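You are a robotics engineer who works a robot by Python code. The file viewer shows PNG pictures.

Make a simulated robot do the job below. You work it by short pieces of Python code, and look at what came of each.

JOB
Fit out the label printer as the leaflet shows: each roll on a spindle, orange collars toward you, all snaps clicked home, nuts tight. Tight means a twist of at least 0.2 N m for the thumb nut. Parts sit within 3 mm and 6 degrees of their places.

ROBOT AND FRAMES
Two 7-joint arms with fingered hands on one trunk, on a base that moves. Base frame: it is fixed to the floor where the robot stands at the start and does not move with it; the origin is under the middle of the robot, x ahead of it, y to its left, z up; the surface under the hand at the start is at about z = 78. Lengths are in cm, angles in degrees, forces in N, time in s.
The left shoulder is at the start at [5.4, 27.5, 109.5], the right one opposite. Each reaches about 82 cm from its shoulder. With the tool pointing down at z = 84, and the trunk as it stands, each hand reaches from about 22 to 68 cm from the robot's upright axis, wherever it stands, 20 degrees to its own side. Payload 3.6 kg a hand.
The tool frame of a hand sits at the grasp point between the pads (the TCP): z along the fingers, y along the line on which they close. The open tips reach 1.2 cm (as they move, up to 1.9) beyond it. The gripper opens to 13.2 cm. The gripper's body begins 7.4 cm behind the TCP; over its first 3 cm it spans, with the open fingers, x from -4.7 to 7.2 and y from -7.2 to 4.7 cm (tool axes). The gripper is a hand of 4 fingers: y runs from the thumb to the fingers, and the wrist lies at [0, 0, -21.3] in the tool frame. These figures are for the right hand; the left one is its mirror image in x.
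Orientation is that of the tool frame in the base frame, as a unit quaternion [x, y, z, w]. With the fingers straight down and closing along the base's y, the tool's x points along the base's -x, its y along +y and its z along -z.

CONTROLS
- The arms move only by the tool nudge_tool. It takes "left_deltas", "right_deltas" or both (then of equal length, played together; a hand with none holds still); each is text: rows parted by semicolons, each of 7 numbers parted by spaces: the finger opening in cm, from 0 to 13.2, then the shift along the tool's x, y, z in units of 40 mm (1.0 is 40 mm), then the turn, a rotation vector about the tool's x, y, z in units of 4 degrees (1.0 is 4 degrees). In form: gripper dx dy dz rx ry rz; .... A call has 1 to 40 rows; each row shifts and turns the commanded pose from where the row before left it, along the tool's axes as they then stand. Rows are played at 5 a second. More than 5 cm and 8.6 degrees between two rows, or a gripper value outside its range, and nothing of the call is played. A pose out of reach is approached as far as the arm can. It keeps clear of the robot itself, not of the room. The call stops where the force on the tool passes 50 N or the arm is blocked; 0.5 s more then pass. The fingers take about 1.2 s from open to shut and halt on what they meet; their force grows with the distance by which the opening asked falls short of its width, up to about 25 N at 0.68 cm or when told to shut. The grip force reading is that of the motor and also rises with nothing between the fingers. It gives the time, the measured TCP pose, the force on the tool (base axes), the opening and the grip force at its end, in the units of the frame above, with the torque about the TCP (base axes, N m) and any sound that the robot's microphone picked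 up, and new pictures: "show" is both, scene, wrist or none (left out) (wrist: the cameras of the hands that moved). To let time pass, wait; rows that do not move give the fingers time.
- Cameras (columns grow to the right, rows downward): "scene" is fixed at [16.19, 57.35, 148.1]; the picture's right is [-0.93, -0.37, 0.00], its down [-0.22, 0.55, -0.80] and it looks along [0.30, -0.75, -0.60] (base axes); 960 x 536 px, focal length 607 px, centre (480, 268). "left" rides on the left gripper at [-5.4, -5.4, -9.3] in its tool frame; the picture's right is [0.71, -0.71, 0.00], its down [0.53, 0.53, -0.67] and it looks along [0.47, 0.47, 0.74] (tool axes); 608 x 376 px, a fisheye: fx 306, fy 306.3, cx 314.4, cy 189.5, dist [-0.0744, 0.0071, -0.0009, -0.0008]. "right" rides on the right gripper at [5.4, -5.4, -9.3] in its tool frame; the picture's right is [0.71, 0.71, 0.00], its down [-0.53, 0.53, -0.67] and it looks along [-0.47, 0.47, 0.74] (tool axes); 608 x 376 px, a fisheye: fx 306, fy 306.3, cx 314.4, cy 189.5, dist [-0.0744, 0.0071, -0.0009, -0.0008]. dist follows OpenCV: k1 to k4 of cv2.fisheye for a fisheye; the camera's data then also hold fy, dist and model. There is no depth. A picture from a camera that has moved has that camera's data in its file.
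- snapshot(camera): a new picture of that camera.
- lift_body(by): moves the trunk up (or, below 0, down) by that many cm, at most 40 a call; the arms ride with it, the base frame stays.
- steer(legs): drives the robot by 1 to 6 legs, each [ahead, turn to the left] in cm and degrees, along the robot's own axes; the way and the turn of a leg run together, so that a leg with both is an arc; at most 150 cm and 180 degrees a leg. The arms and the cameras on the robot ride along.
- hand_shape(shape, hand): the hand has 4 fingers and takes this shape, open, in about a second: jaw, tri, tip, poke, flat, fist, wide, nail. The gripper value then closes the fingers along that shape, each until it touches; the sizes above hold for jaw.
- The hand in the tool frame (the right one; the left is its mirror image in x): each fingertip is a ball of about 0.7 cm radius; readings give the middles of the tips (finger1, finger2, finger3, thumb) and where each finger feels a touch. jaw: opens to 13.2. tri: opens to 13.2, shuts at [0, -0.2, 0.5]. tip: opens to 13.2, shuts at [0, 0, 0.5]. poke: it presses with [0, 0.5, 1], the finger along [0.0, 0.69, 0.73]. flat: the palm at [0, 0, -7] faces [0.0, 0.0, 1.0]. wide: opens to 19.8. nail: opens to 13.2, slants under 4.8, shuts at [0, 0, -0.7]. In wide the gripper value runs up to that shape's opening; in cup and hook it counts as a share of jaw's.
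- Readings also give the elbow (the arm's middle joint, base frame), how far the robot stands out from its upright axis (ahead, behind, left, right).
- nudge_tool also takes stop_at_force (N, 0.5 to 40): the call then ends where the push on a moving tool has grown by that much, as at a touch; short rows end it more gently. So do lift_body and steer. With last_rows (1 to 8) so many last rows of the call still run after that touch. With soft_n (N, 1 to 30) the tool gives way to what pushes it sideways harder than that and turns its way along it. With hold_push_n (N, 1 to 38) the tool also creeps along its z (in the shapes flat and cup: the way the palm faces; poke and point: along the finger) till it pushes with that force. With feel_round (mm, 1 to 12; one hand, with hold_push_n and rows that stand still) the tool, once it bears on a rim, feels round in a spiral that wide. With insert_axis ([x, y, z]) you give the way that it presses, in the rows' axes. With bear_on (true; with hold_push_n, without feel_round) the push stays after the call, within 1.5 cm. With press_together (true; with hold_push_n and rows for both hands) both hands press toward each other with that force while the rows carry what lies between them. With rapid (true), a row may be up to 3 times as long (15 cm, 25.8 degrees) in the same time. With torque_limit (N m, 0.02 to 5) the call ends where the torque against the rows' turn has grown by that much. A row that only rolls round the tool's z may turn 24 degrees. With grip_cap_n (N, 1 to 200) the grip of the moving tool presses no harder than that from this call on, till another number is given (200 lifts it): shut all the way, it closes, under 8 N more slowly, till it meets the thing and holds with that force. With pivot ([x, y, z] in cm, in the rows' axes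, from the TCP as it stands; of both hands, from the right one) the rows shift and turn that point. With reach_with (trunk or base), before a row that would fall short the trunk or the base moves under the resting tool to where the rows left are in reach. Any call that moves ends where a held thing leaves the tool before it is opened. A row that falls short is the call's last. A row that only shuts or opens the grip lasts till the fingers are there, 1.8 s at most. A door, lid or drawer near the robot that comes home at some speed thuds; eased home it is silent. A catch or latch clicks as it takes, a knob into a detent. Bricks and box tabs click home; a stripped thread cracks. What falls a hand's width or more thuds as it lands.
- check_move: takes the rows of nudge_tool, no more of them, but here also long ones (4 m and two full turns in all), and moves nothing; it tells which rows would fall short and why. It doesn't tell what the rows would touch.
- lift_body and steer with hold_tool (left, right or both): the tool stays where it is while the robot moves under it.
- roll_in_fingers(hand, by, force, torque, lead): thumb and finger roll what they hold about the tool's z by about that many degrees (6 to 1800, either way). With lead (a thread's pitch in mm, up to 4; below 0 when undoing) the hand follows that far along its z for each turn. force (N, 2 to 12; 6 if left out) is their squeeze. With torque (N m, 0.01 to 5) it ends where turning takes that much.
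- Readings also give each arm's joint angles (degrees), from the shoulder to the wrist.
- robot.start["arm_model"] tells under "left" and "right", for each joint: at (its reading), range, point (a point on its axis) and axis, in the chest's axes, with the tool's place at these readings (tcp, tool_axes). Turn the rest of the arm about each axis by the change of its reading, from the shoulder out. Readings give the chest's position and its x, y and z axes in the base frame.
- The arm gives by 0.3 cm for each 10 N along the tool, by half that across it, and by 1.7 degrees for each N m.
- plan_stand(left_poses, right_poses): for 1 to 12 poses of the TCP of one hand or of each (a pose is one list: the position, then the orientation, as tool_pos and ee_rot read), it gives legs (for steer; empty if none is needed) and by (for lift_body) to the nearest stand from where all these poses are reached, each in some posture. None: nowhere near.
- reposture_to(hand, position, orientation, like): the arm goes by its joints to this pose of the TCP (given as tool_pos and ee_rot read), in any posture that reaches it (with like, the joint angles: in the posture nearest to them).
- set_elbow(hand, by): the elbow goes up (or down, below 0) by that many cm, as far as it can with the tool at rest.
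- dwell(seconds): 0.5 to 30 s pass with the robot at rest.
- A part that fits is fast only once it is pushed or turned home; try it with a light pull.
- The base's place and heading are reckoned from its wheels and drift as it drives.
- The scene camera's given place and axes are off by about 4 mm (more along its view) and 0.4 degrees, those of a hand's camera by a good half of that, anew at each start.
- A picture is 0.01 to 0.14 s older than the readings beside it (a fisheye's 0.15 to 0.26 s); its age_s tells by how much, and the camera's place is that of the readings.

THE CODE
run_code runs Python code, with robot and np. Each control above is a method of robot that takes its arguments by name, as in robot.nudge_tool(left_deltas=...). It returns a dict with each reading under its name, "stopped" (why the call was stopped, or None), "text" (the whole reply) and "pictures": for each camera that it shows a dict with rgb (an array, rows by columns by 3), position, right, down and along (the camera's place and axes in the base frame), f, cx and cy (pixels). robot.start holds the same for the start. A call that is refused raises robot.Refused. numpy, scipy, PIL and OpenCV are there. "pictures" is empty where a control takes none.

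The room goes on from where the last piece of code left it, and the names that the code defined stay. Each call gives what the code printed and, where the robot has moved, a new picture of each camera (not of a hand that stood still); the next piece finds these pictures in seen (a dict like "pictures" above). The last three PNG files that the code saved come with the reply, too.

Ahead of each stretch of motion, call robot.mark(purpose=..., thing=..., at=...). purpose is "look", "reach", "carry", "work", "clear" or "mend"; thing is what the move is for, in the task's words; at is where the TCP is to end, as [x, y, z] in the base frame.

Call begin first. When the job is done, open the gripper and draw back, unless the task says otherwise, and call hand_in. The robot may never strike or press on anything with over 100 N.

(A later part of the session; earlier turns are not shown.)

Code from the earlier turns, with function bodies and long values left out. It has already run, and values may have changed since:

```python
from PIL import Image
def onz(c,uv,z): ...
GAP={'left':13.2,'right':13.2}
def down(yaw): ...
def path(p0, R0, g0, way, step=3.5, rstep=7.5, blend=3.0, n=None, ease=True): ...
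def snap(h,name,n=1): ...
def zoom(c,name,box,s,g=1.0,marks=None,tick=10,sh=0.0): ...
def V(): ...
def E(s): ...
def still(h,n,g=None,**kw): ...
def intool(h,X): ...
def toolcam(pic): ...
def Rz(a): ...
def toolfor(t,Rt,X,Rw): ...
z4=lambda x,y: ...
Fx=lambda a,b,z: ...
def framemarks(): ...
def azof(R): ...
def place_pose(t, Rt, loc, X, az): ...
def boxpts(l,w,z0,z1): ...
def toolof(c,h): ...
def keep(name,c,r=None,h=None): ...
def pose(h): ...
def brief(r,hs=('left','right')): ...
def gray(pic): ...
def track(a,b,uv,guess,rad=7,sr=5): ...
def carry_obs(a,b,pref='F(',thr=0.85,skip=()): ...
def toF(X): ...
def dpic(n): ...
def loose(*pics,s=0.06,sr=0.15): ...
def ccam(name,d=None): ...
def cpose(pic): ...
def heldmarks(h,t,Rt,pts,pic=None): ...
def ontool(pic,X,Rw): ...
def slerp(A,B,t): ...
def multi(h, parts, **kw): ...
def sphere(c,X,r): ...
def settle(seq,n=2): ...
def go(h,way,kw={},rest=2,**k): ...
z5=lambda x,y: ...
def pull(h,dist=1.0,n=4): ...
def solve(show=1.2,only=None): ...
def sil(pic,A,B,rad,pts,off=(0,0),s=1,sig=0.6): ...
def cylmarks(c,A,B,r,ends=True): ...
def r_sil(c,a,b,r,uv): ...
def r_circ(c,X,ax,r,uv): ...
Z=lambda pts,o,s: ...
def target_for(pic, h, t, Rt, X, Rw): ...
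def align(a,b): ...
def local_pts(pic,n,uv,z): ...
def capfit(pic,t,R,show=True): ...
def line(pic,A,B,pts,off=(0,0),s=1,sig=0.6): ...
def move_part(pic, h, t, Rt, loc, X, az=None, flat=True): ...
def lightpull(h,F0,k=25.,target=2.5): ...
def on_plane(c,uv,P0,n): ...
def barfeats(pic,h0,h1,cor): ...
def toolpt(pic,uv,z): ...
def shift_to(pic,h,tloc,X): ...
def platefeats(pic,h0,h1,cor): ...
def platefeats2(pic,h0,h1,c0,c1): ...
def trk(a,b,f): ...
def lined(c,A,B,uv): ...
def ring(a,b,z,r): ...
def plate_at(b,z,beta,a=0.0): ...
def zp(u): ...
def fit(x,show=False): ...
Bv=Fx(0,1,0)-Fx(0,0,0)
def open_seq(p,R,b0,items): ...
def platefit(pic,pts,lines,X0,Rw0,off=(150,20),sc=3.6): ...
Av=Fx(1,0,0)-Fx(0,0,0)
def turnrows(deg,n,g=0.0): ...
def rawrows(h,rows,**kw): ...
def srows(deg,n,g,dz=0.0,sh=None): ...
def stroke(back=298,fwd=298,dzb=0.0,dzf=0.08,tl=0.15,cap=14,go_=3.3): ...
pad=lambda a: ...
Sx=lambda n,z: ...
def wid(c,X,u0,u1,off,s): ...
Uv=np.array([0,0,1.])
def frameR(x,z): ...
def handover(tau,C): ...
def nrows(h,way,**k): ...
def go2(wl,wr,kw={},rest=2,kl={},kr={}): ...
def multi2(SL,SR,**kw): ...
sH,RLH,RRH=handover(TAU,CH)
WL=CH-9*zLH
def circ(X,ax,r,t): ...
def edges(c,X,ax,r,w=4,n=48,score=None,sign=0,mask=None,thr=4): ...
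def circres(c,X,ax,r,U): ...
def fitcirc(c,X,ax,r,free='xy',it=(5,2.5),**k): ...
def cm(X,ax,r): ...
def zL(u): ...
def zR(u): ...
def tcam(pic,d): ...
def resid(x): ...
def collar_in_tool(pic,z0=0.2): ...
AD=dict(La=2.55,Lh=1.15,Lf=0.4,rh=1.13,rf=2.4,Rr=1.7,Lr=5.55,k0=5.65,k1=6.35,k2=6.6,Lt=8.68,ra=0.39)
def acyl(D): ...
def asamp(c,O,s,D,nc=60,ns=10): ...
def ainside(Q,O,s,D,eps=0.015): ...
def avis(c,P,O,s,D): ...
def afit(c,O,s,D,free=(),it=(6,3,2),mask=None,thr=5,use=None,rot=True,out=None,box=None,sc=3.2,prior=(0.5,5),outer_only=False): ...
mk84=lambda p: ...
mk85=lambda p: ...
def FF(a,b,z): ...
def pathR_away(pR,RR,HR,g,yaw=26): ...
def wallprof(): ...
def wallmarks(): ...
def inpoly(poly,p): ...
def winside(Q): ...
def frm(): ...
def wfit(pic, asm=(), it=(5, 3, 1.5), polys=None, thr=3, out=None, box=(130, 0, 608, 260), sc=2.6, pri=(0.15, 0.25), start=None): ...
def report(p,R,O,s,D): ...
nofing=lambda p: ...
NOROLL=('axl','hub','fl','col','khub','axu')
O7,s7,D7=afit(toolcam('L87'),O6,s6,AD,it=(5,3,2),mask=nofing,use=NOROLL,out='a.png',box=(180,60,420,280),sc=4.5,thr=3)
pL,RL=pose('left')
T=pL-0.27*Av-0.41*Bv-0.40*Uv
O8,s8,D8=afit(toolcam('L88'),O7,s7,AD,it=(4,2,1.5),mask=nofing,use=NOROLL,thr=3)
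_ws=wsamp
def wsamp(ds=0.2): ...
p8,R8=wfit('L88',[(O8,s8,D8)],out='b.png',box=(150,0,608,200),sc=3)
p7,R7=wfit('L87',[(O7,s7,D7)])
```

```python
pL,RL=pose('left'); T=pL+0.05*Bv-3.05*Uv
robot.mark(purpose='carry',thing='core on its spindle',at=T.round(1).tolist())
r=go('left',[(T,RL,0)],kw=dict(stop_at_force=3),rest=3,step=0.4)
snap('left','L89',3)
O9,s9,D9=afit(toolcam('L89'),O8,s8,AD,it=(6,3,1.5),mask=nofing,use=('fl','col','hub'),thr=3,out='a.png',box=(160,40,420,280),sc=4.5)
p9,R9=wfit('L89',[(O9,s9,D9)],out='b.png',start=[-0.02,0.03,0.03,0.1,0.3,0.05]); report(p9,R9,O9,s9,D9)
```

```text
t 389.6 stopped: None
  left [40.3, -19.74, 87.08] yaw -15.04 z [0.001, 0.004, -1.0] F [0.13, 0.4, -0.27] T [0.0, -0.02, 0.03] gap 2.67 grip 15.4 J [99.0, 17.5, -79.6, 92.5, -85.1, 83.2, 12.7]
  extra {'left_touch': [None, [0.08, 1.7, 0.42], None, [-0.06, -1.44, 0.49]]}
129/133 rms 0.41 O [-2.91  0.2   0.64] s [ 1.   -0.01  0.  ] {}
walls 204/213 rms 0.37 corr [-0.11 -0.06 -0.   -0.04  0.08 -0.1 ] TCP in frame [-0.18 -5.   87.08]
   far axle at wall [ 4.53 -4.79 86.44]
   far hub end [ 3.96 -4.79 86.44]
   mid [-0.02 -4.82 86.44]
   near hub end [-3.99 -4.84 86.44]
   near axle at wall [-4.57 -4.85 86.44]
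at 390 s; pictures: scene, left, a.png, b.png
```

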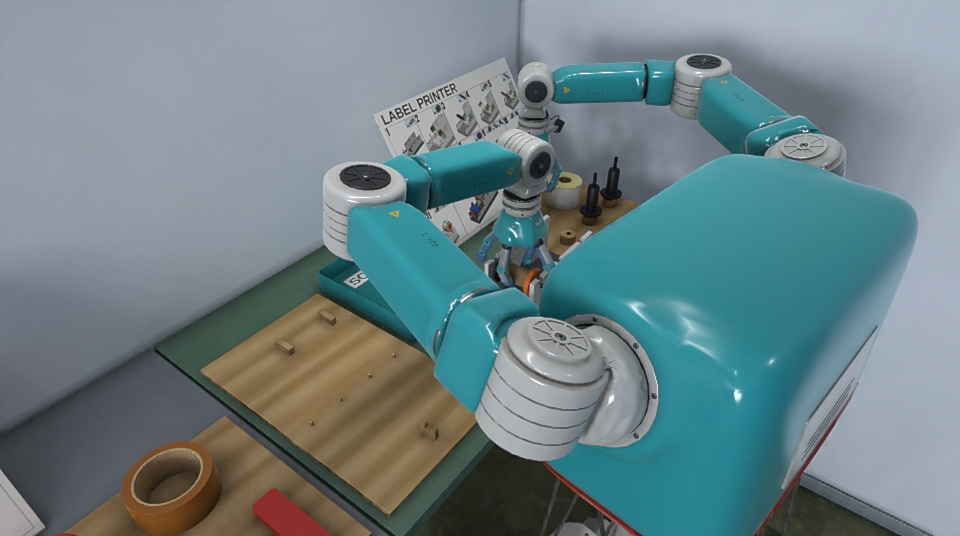

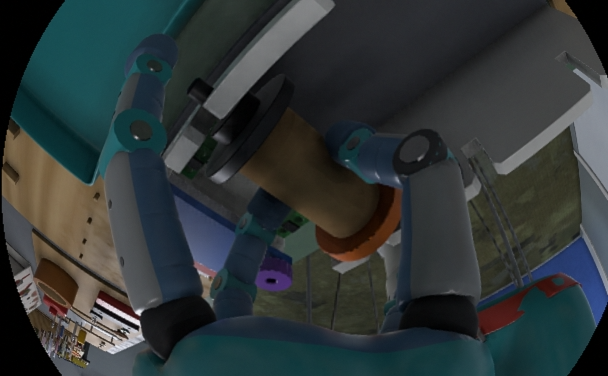

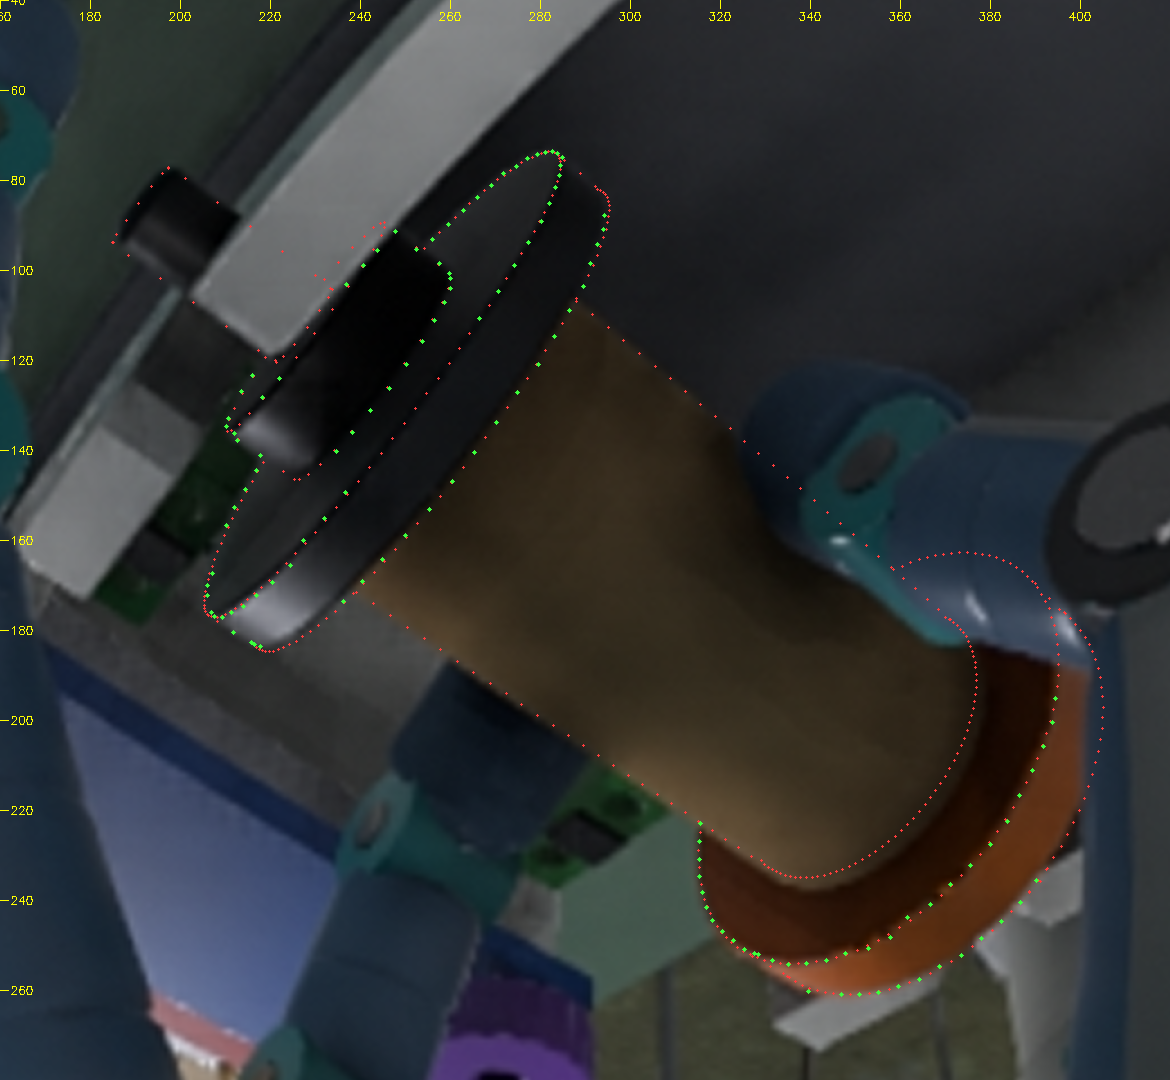

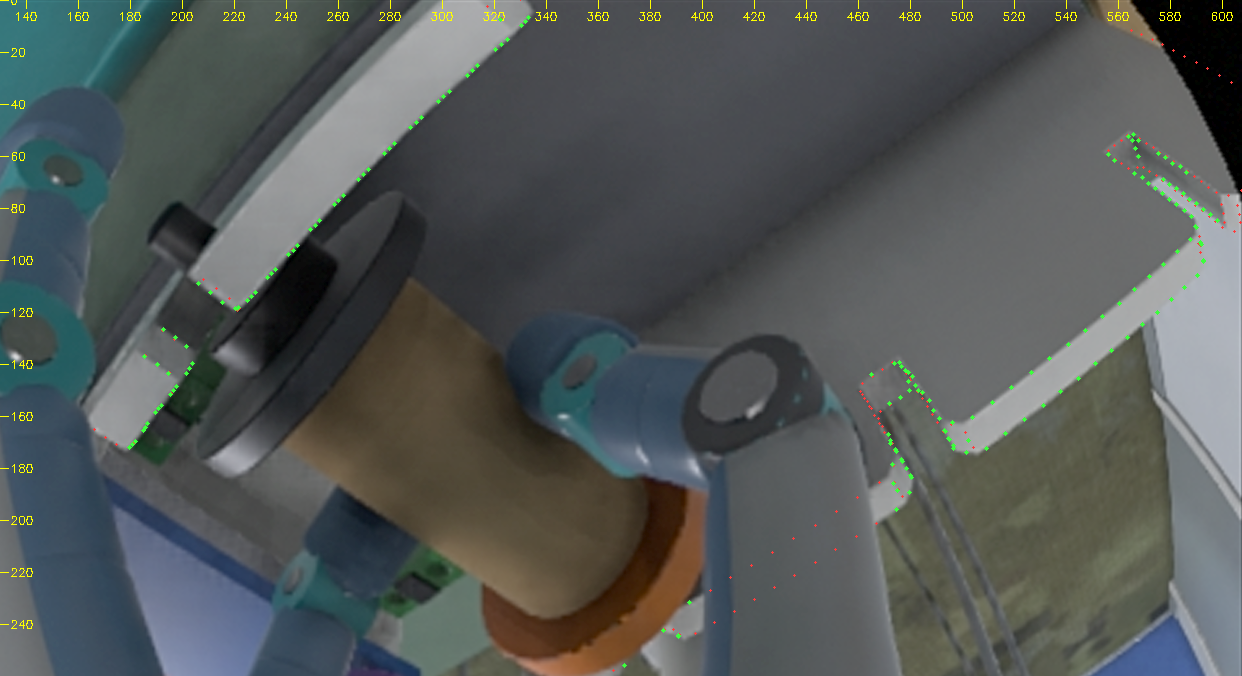

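```python
r=rawrows('left',['0 0 0 0.03 0 0 0']*5+['0 0 0 0 0 0 0']*3,stop_at_force=2.5)
snap('left','L90',3)
O9,s9,D9=afit(toolcam('L90'),O8,s8,AD,it=(6,3,1.5),mask=nofing,use=('fl','col','hub'),thr=3)
p9,R9=wfit('L90',[(O9,s9,D9)],start=[-0.06,0.0,0.0,0.0,0.2,0.0]); report(p9,R9,O9,s9,D9)
```

```text
t 391.1 stopped: stopped in row 5 (left hand): the force on the tool changed by as much as was asked; the commanded pose now lies on the row's line, as far along as the tool got
  left [40.23, -19.83, 86.86] yaw -15.08 z [-0.001, 0.0, -1.0] F [-0.2, 0.2, 1.3] T [0.03, 0.01, 0.02] gap 2.67 grip 16.2 J [98.8, 17.3, -79.7, 92.3, -85.3, 83.0, 12.7]
  extra {'left_touch': [None, [-0.06, 1.7, 0.36], None, [0.02, -1.38, 0.53]], 'stopped in row 5 (left hand)': "the force on the tool changed by as much as was asked; the commanded pose now lies on the row's line, as far along as the tool got"}
134/142 rms 0.46 O [-2.91  0.23  0.51] s [ 1.   -0.01  0.01] {}
walls 197/207 rms 0.39 corr [-0.1   0.02  0.04  0.14  0.04 -0.02] TCP in frame [-0.24 -5.03 86.9 ]
   far axle at wall [ 4.46 -4.79 86.39]
   far hub end [ 3.89 -4.79 86.38]
   mid [-0.09 -4.82 86.37]
   near hub end [-4.06 -4.85 86.35]
   near axle at wall [-4.64 -4.86 86.35]
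at 391 s; pictures: scene
```

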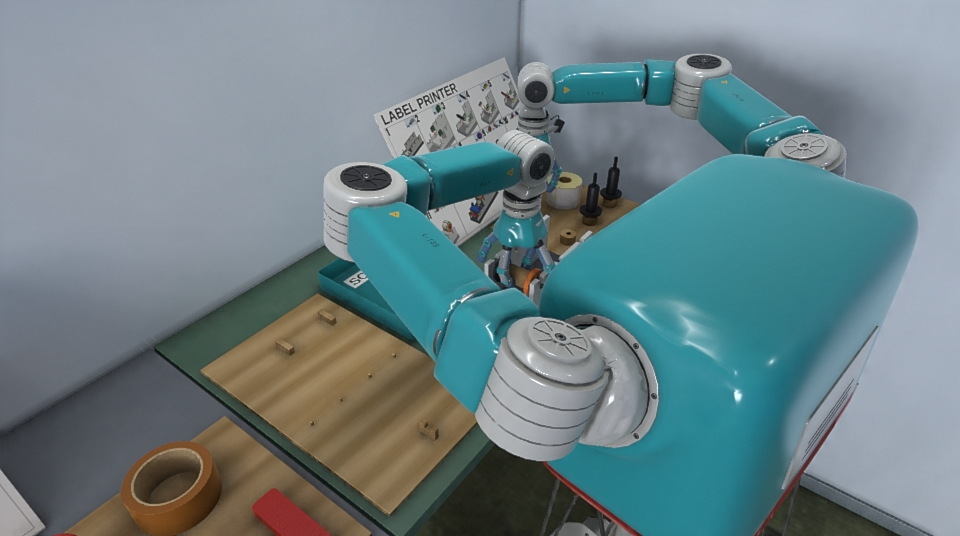

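```python
snap('right','R19',3); c=ccam('R19')
X0=np.array([47.45,-47.70,84.3])
Xi,_,U,info=fitcirc(c,X0,Uv,1.3,free='xyz',score=(1,1,0)); print('inner xyz',Xi,info)
Xi2,ri,U2,info=fitcirc(c,X0,Uv,1.3,free='xyr',score=(1,1,0)); print('inner xyr',Xi2,ri,info)
Xo,ro,U3,info=fitcirc(c,Xi2,Uv,2.31,free='xyr',score=(1,1,-1),mask=lambda p:p[1]>115); print('outer',Xo,ro,info)
zoom(c,'a.png',(240,30,400,190),6,marks=[cm(Xi,Uv,1.3),cm(Xi,Uv,2.31),cm(Xi-5.55*Uv,Uv,2.31)])
print(pose('right')[0],cpose('R19')[0])
```

```text
inner xyz [ 47.39 -47.79  84.24] 48/48 rms 0.30
inner xyr [ 47.38 -47.83  84.3 ] 1.2939164639173906 48/48 rms 0.30
outer [ 47.37 -47.85  84.3 ] 2.2929707794275442 29/29 rms 0.24
[ 47.51 -47.66  87.62] [ 47.51 -47.66  87.62]
at 391 s; pictures: a.png
```

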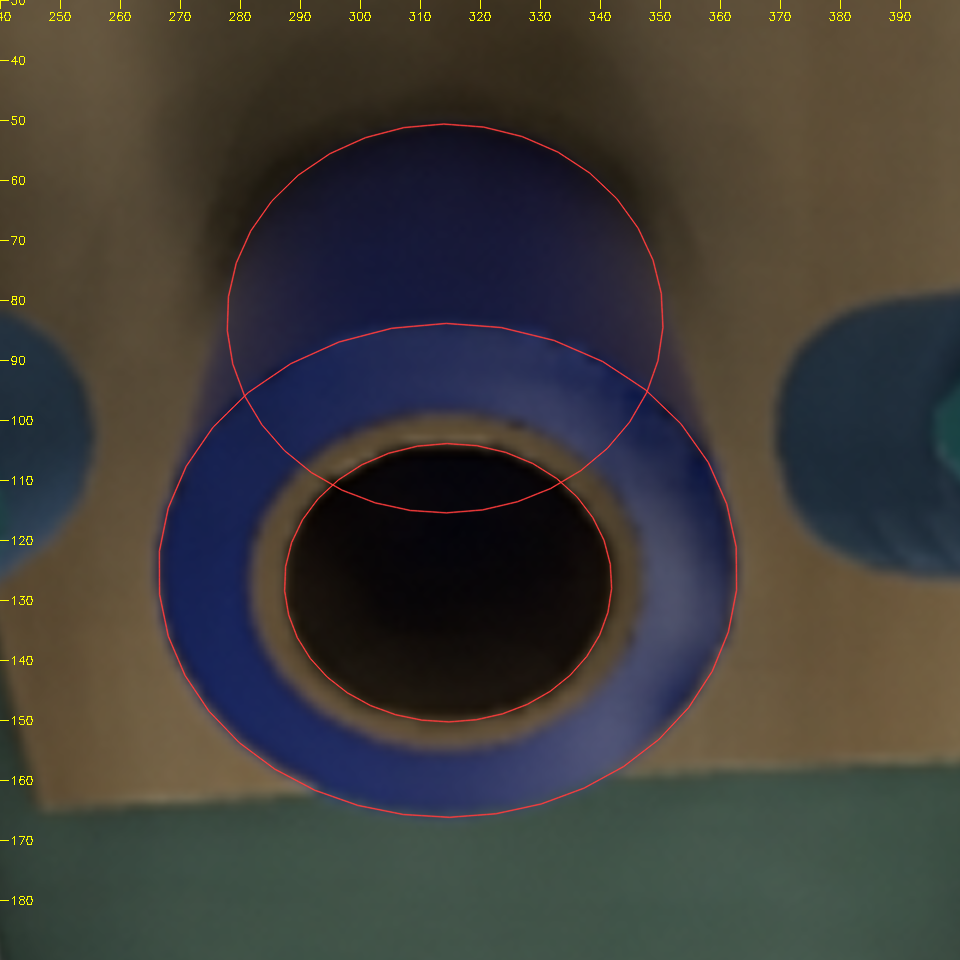

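```python
pL,RL=pose('left'); pR,RR=pose('right'); G2=np.array([47.39,-47.80,83.8])
sL=[(pL,RL,4.4)]*3+path(pL,RL,4.4,[(pL+6.5*Uv,RL,4.6),(WL,RLH,7.0)],blend=2.5,step=2.6)
sR=[(pR,RR,6.4)]*8+path(pR,RR,6.4,[(G2,down(26),6.0)],step=0.9)
print(len(sL),len(sR),min((q+Q.apply([-9.6,0,-0.7]))[2] for q,Q,g in sL[7:]))
robot.mark(purpose='reach',thing='ribbon roll',at=G2.tolist())
r=multi2(settle(sL,1),sR)
snap('right','R20',2)
X,_,U,info=fitcirc(toolcam('R20'),[0,0,-0.45],Uv,1.3,free='xyz',score=(1,1,0),it=(8,3,2)); print('roll top in tool',X,info)
```

```text
22 14 93.86020971698662
t 396.8 stopped: None
  left [42.24, -24.43, 103.46] yaw 74.79 z [-0.238, -0.874, -0.423] F [-0.7, -0.4, 0.4] T [-0.01, 0.01, 0.02] gap 6.87 grip 0.1 J [82.3, 42.0, -60.6, 115.2, -100.5, 34.9, 102.8]
  right [47.29, -47.78, 83.79] yaw 25.98 z [0.005, 0.0, -1.0] F [-0.2, -0.8, 0.3] T [0.0, 0.02, 0.02] gap 6.0 grip 0.0 J [80.3, 55.4, -75.4, 81.0, -88.5, 82.7, 82.4]
roll top in tool [-0.02 -0.01 -0.51] 45/48 rms 0.27
at 397 s; pictures: scene, right, left
```

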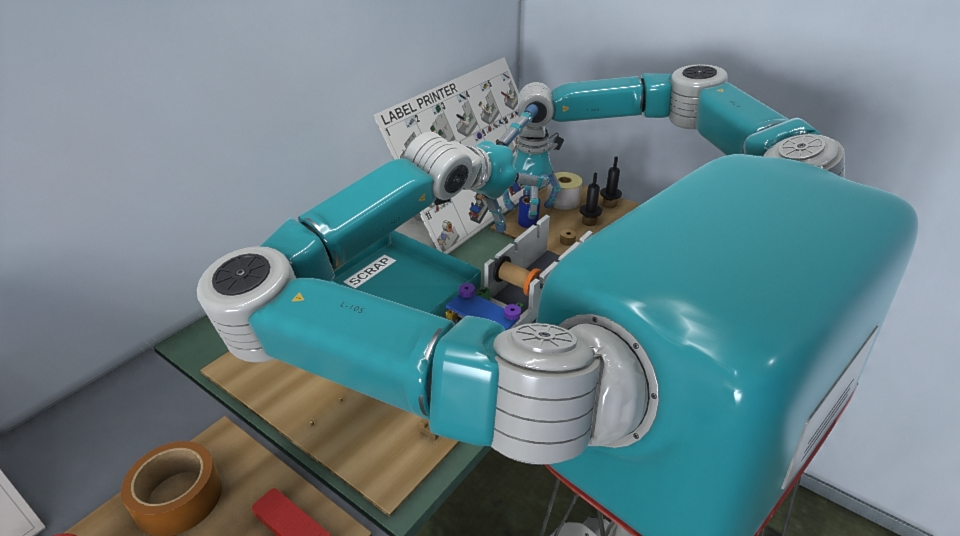

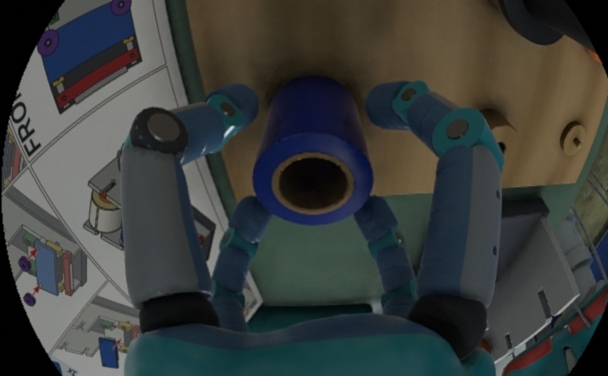

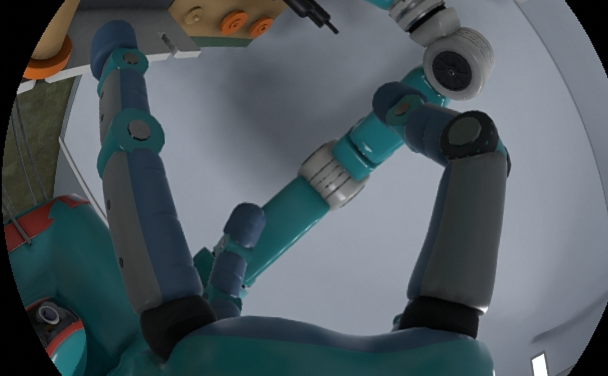

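```python
r=still('right',3,g=0,grip_cap_n=12)
snap('right','R21',2)
tr,_,U,info=fitcirc(toolcam('R21'),[0,0,-0.5],Uv,1.3,free='xyz',score=(1,1,0),it=(8,3,2)); print('roll top in tool',tr,info)
pR,RR=pose('right'); S2=np.array([35.42,-52.79,0])
assert r['right_finger_gap']>3.8 and np.hypot(*tr[:2])<0.3
robot.mark(purpose='carry',thing='ribbon roll',at=[35.4,-52.8,87.0])
r=go('right',[(pR+5*Uv,down(26),0),(np.array([44.5,-49.0,97.2]),down(26),0),(S2+97.2*Uv,down(26),0),(S2+93.3*Uv,down(26),0)],kw=dict(),rest=4,step=2.6,blend=1.6)
snap('right','R22',3)
tr,_,U,info=fitcirc(toolcam('R22'),tr,Uv,1.3,free='xyz',score=(1,1,0),it=(8,3,2)); print('roll top in tool',tr,info)
c=ccam('R22'); zoom(c,'a.png',(220,20,410,240),4.5,g=-0.7,marks=[cm(S2+81.9*Uv,Uv,2.4),cm(S2+87.65*Uv,Uv,1.1)])
```

```text
t 398.3 stopped: None
  right [47.29, -47.78, 83.77] yaw 25.97 z [0.004, 0.0, -1.0] F [0.1, -0.23, 0.12] T [0.0, 0.0, 0.01] gap 3.81 grip 11.7 J [80.2, 55.4, -75.4, 81.0, -88.6, 82.7, 82.4]
  extra {'right_touch': [[2.29, -0.1, 0.53], [0.15, 2.44, 0.46], [-2.23, 0.13, 0.5], [-0.04, -2.2, 0.45]]}
roll top in tool [-0.05  0.13 -0.51] 46/48 rms 0.23
t 400.4 stopped: stopped in row 9 (right hand): the held thing left the tool; the commanded pose is now the measured one
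  right [43.52, -49.63, 97.18] yaw 25.89 z [-0.005, -0.003, -1.0] F [-0.3, 0.5, -0.4] T [0.03, 0.0, 0.04] gap 1.64 grip 0.1 J [89.9, 65.4, -69.7, 86.5, -80.1, 96.7, 81.7]
  extra {'heard': 'thud', 'stopped in row 9 (right hand)': 'the held thing left the tool; the commanded pose is now the measured one'}
roll top in tool [ 0.8  -0.56 -1.94] 11/11 rms 0.39
at 401 s; pictures: scene, right, a.png
```

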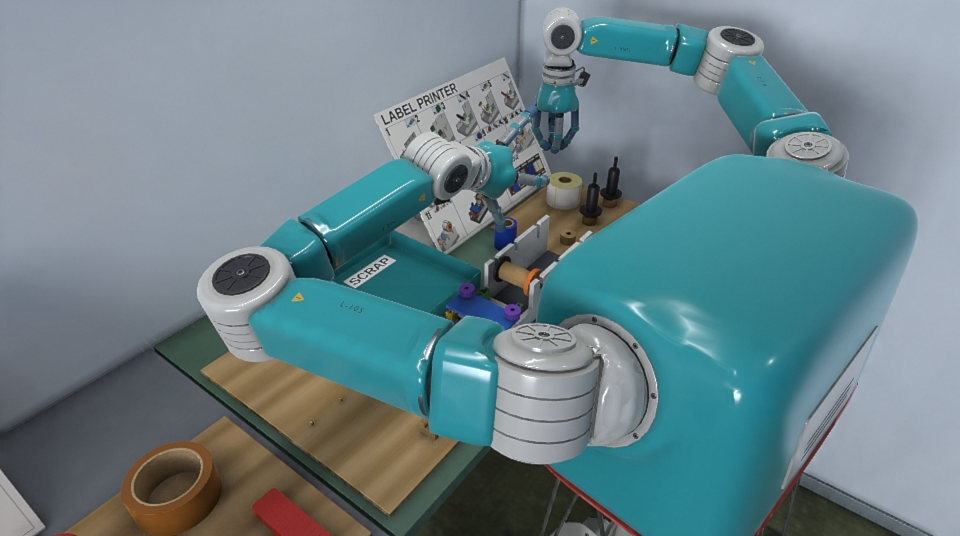

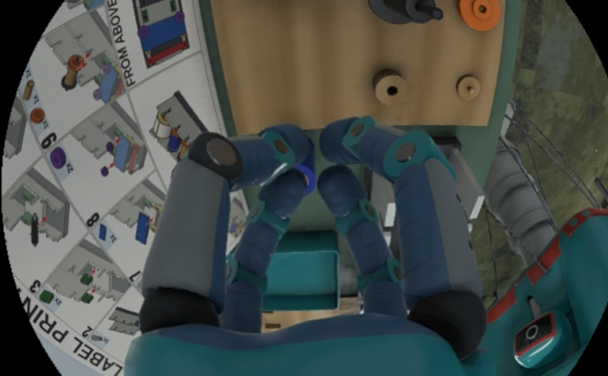

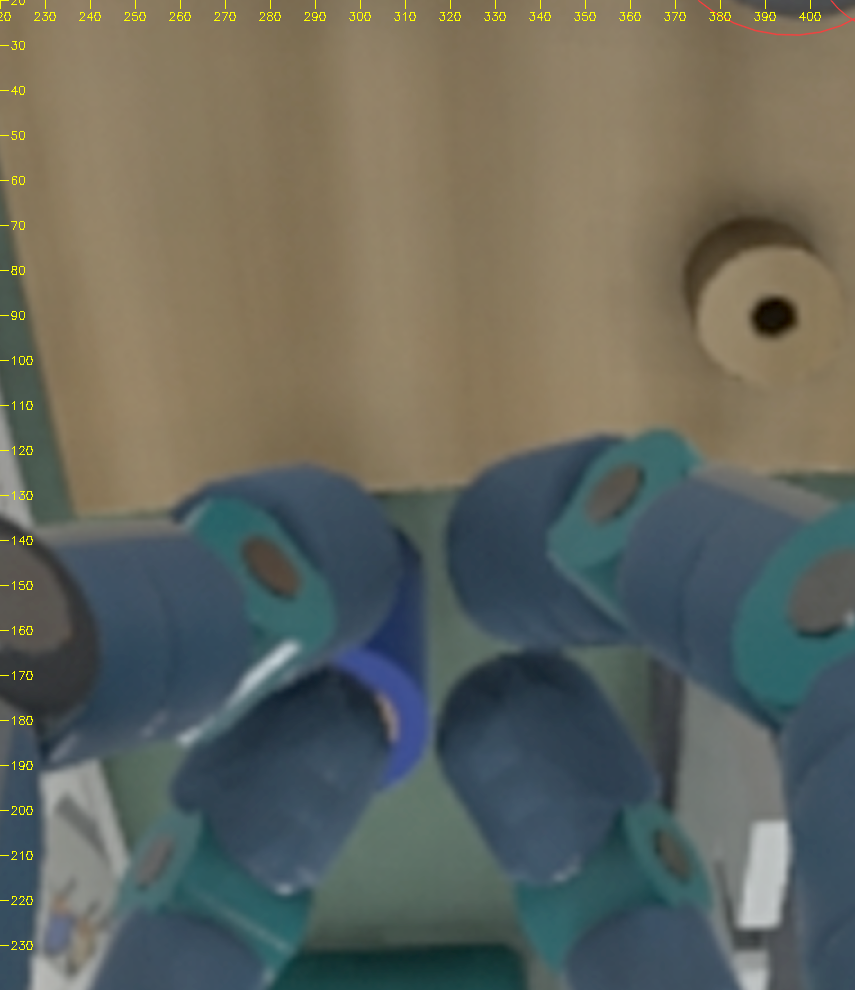

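```python
print(r['text'][:1800])
I1=zoom(ccam('R20'),None,(190,50,440,290),3,g=-0.7,tick=20); I2=zoom(ccam('R21'),None,(190,50,440,290),3,g=-0.7,tick=20); Image.fromarray(np.hstack([I1,I2])).save('a.png')
snap('scene','S11',3); zoom(ccam('S11'),'b.png',(420,140,660,340),5,tick=20)
snap('left','L91',3); zoom(ccam('L91'),'c.png',(0,0,608,376),2,tick=20)
```

```text
time: 400.4
left_tool_pos: [42.41, -24.46, 103.3]
left_ee_rot: [-0.512, 0.67, -0.326, -0.428]
left_contact_force: [0.5, -0.4, 0.0]
left_ft_torque: [0.04, -0.02, 0.01]
left_finger_gap: 6.87
left_finger_force: 0.0
left_shape: tip
left_fingertips: [[-9.21, -0.01, -0.58], [-0.07, 4.14, 0.6], [9.59, 0.03, -0.89], [-0.04, -4.11, 0.58]]
left_joint angles: [82.3, 42.0, -60.6, 115.2, -100.4, 35.0, 102.7]
left_elbow: [55.62, 21.42, 107.7]
right_tool_pos: [43.61, -49.68, 97.1]
right_ee_rot: [-0.224, 0.975, -0.001, -0.003]
right_contact_force: [-0.3, 0.5, -0.4]
right_ft_torque: [0.03, 0.0, 0.04]
right_finger_gap: 1.64
right_finger_force: 0.1
right_shape: jaw
right_fingertips: [[1.66, 0.01, 0.55], [0.01, 1.49, 0.61], [-1.6, 0.08, 0.56], [-0.02, -1.48, 0.53]]
right_joint angles: [89.9, 65.4, -69.7, 86.5, -80.1, 96.7, 81.7]
right_elbow: [15.5, -55.32, 115.04]
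right joints allow a turn about the tool's z of: [90.0, -250.0]
trunk travel left (down, up): [-35.0, 32.6]
robot x, y, heading: [8.24, -0.02, -23.6]
stands out: [57.3, 25.5, 44.9, 54.7]
chest position: [9.48, -0.68, 107.19]
chest axes: [[0.9149, -0.3985, -0.064], [0.3994, 0.9168, 0.0004], [0.0585, -0.0259, 0.998]]
heard: thud
stopped in row 9 (right hand): the held thing left the tool; the commanded pose is now the measured one
at 401 s; pictures: a.png, b.png, c.png
```

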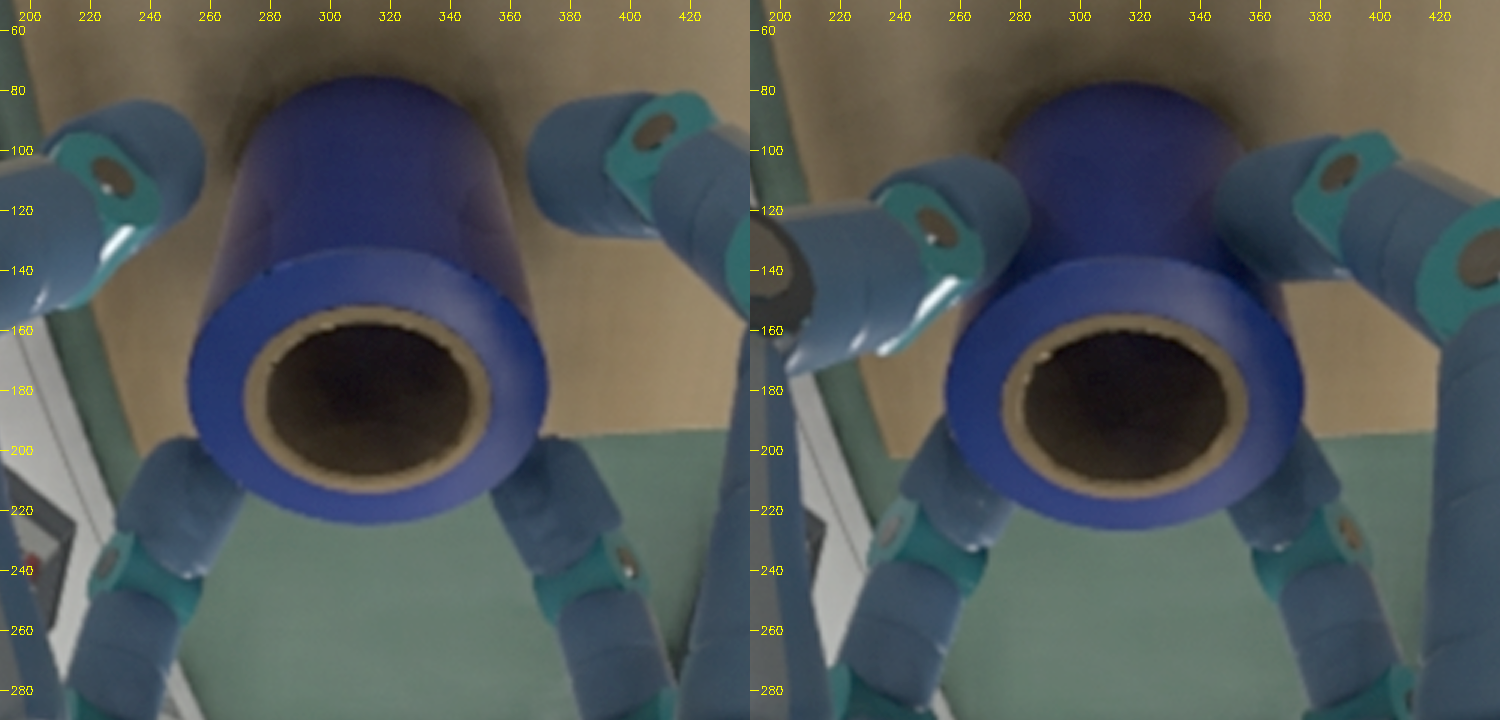

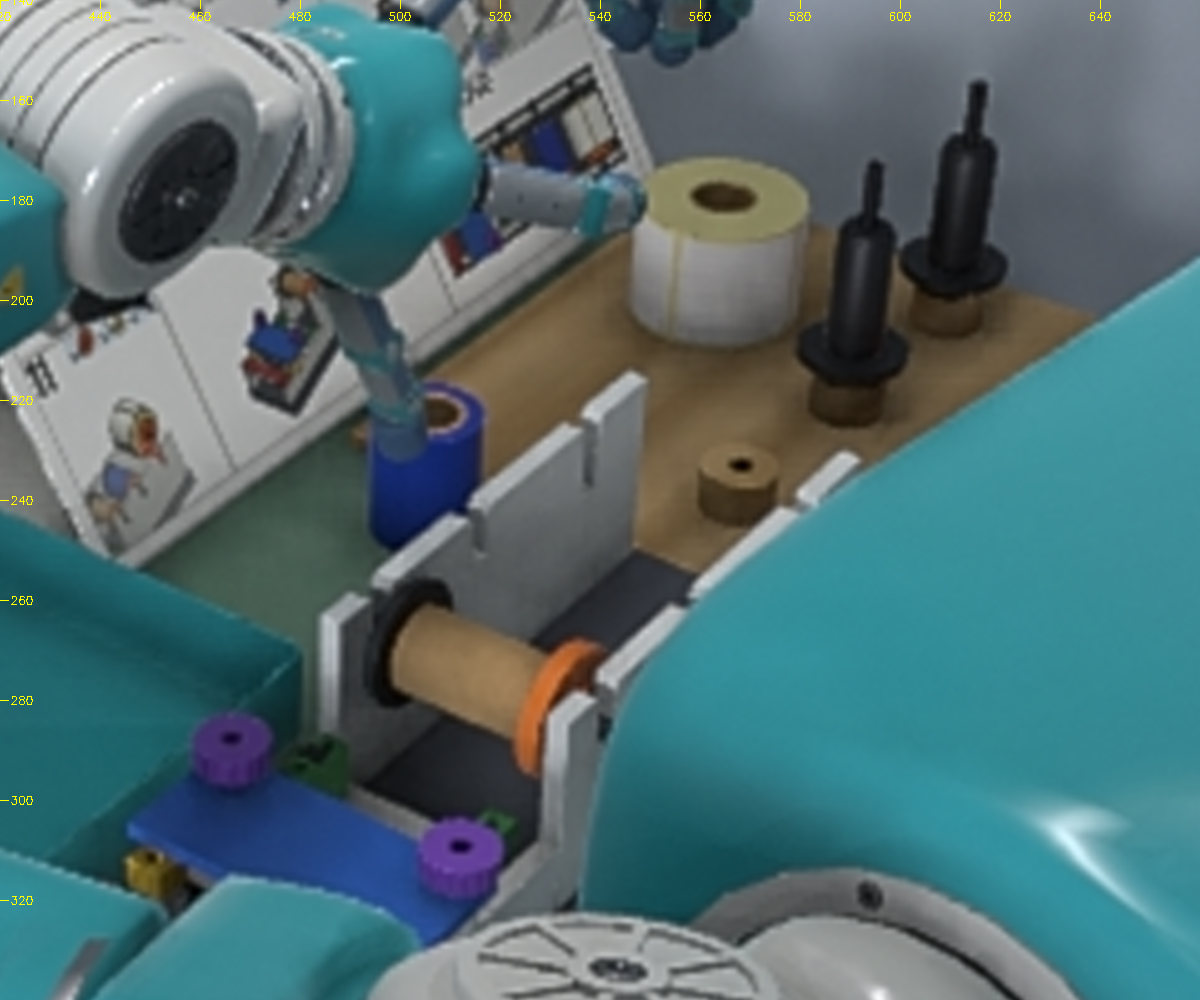

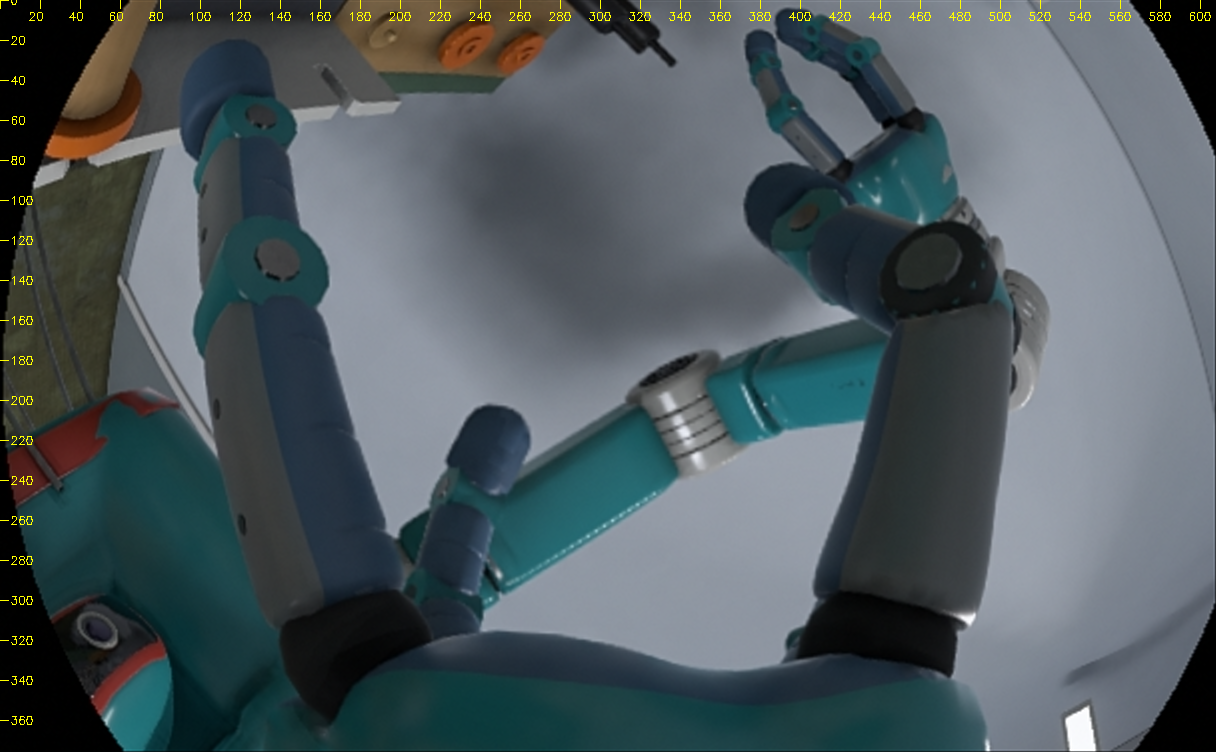

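```python
snap('right','R23',3); c=ccam('R23'); cs=ccam('S11')
Xs=onz(cs,np.array([420+428/5,140+410/5]),83.5); print('scene',Xs,toF(Xs))
zoom(c,'a.png',(250,110,350,220),9,g=-0.7,marks=[cm(Xs,Uv,2.3),cm(Xs-5.55*Uv,Uv,2.3),cm(Xs,Uv,1.3)])
zoom(cs,'b.png',(470,195,550,265),12,marks=[cm(Xs,Uv,2.3),cm(Xs-5.55*Uv,Uv,2.3)])
print({k:round(v,2) for k,v in V().items() if k.startswith('z') or k.startswith('w')and len(k)<5})
```

```text
scene [ 49.26 -38.98  83.5 ] [ 13.55 -21.18  83.5 ]
{'wi': np.float64(4.14), 'wo': np.float64(4.94), 'zl': np.float64(82.92), 'zd': np.float64(81.9), 'zt': np.float64(88.11), 'zS': np.float64(85.66), 'zgp': np.float64(82.88), 'zwp': np.float64(83.46), 'zB': np.float64(78.8), 'zP': np.float64(80.7), 'zs1': np.float64(86.02), 'zs2': np.float64(86.05), 'zs3': np.float64(85.06), 'zS2': np.float64(85.8), 'zro': np.float64(80.36), 'zro2': np.float64(82.61), 'zn': np.float64(82.12), 'zN': np.float64(86.44), 'wzF': np.float64(81.67), 'wzB': np.float64(87.5), 'wzT': np.float64(90.38), 'wzc1': np.float64(84.29), 'wzc2': np.float64(84.22), 'wzc3': np.float64(84.23), 'wzK': np.float64(80.33)}
at 401 s; pictures: a.png, b.png
```

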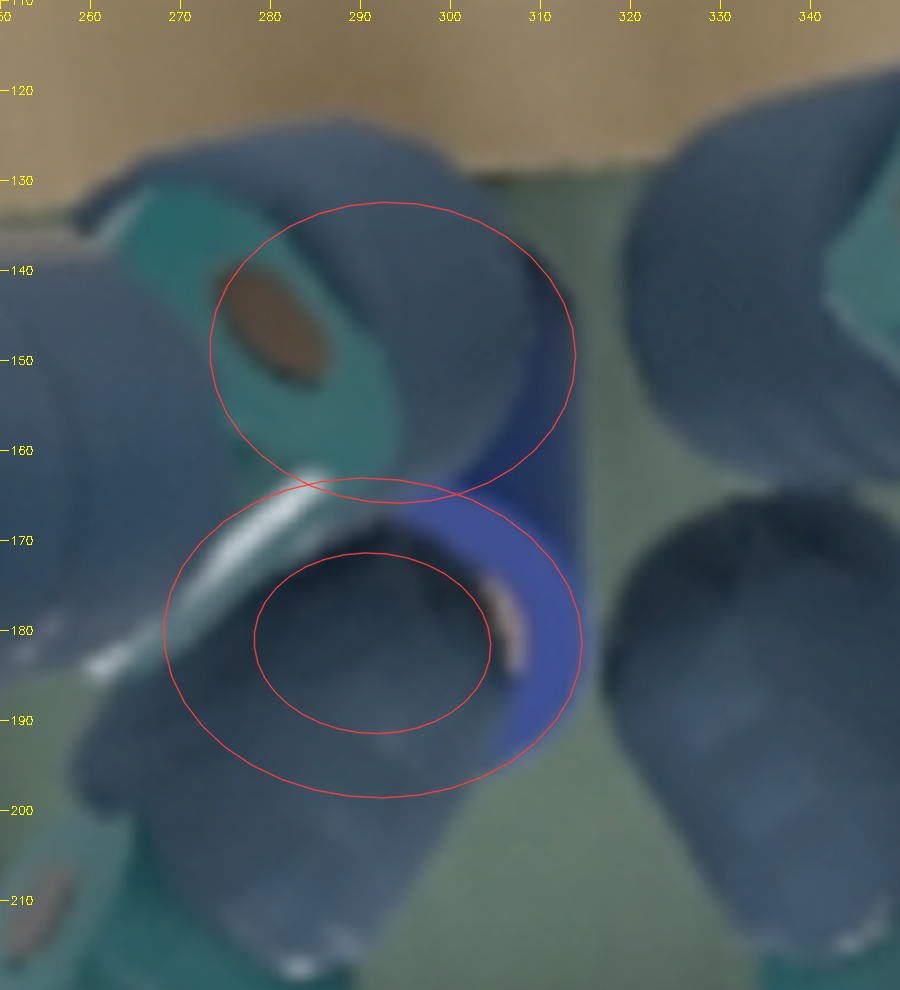

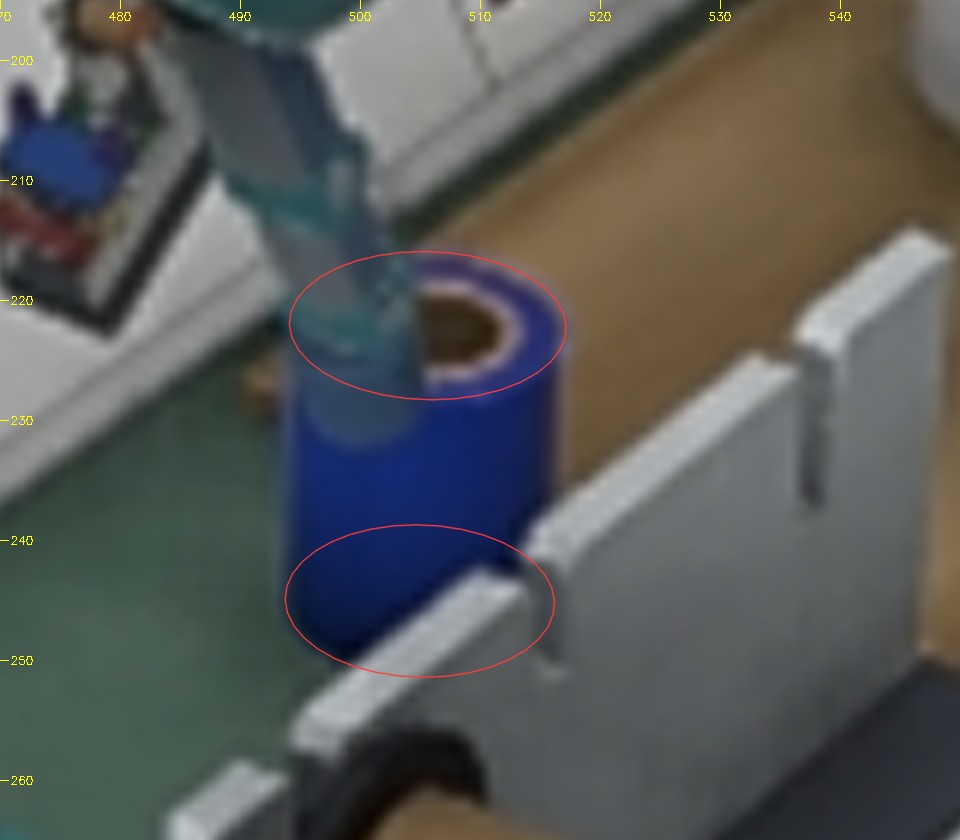

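```python
pR,RR=pose('right'); GAP['right']=1.7; H=np.array([49.28,-38.95,86.6])
robot.mark(purpose='mend',thing='ribbon roll',at=[49.3,-39.0,82.1])
r=go('right',[(np.array([49.0,-39.5,91.5]),down(26),6.4),(H,down(26),6.4)],kw=dict(stop_at_force=6) if False else {},rest=3,step=2.6,blend=2.5)
snap('right','R24',3); c=ccam('R24')
Xi,_,U,info=fitcirc(c,[49.28,-38.95,83.5],Uv,1.3,free='xyz',score=(1,1,0),it=(8,4,2)); print('inner xyz',Xi,info)
zoom(c,'a.png',(220,30,420,210),5,marks=[cm(Xi,Uv,1.3),cm(Xi,Uv,2.31),cm(Xi-5.55*Uv,Uv,2.31)])
```

```text
t 403.3 stopped: None
  right [49.42, -38.72, 86.61] yaw 26.05 z [0.0, 0.001, -1.0] F [0.21, -0.11, -0.16] T [0.02, 0.0, 0.01] gap 6.4 grip 0.1 J [85.1, 47.4, -74.2, 84.5, -88.3, 86.7, 94.7]
inner xyz [ 49.41 -38.78  83.59] 47/48 rms 0.29
at 403 s; pictures: scene, right, a.png
```

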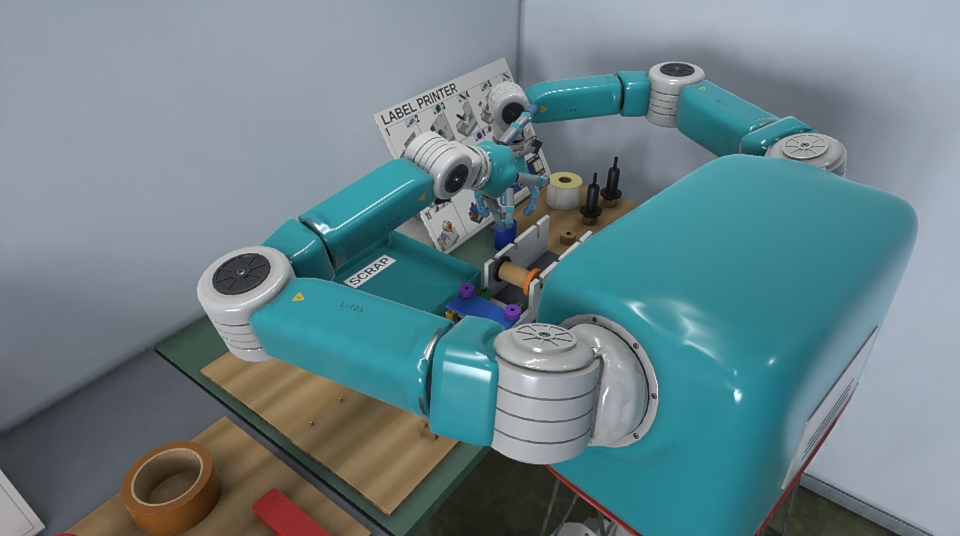

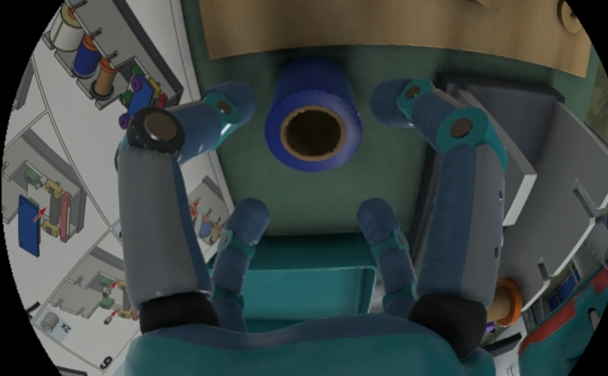

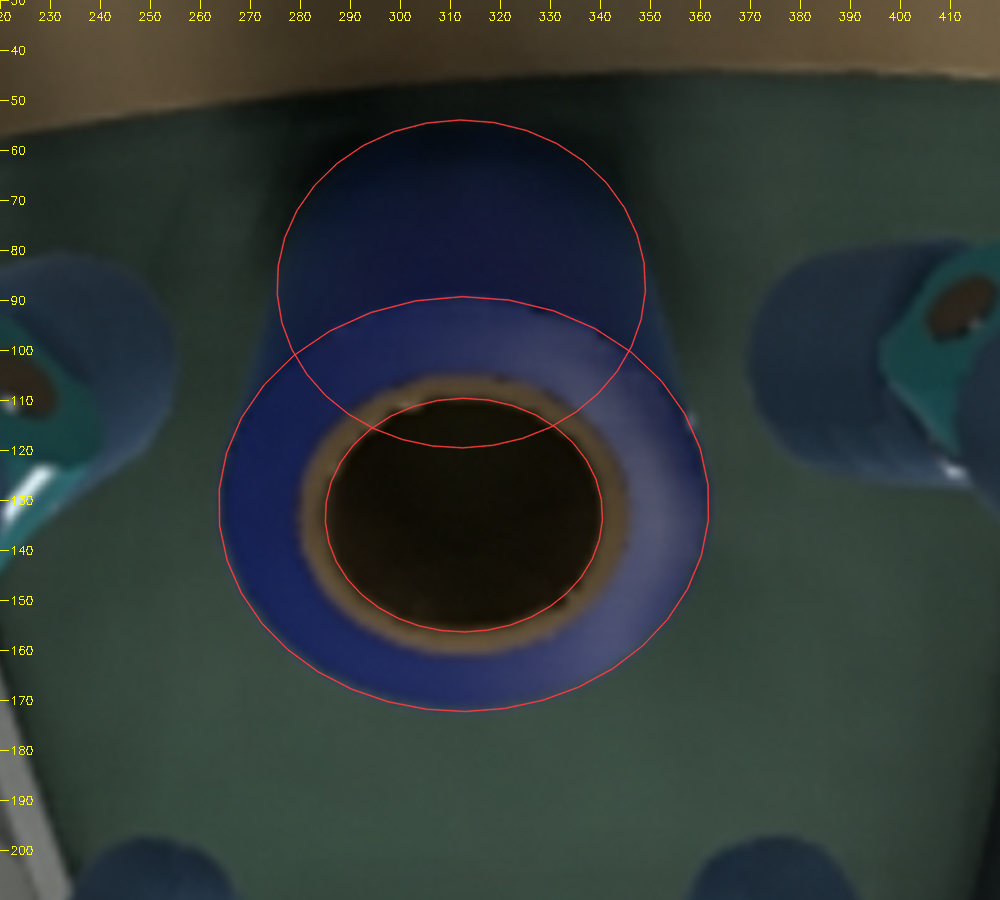

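```python
G2=np.array([49.41,-38.78,82.1])
robot.mark(purpose='mend',thing='ribbon roll',at=G2.tolist())
r=go('right',[(G2,down(26),5.8)],rest=2,step=1.1)
snap('right','R25',2)
tr,_,U,info=fitcirc(toolcam('R25'),[0,0,-1.49],Uv,1.3,free='xyz',score=(1,1,0),it=(8,3,2)); print('roll top in tool',tr,info)
assert np.hypot(*tr[:2])<0.3
r=still('right',4,g=4.1,grip_cap_n=20); print(r['right_fingertips'])
snap('right','R26',2)
tr,_,U,info=fitcirc(toolcam('R26'),tr,Uv,1.3,free='xyz',score=(1,1,0),it=(8,3,2)); print('roll top in tool',tr,info)
```

```text
t 405.0 stopped: None
  right [49.34, -38.96, 82.13] yaw 25.99 z [0.003, 0.001, -1.0] F [0.26, -0.4, -0.19] T [0.02, 0.0, 0.02] gap 5.85 grip 0.1 J [81.5, 45.6, -76.0, 83.3, -91.4, 82.7, 94.4]
roll top in tool [ 0.04  0.08 -1.32] 42/45 rms 0.31
t 407.1 stopped: None
  right [49.34, -38.96, 82.12] yaw 25.99 z [0.003, 0.001, -1.0] F [-0.17, -0.18, -0.07] T [-0.02, 0.03, 0.01] gap 4.22 grip 5.1 J [81.4, 45.7, -76.0, 83.3, -91.4, 82.7, 94.4]
  extra {'right_touch': [[2.34, -0.15, 0.6], [0.12, 2.26, 0.51], [-2.28, 0.13, 0.53], [-0.02, -2.25, 0.53]]}
[[2.7, 0.0, 0.5], [0.0, 2.81, 0.66], [-2.69, 0.07, 0.48], [0.02, -2.73, 0.56]]
roll top in tool [-0.04  0.03 -1.39] 45/47 rms 0.32
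at 407 s; pictures: scene, right
```

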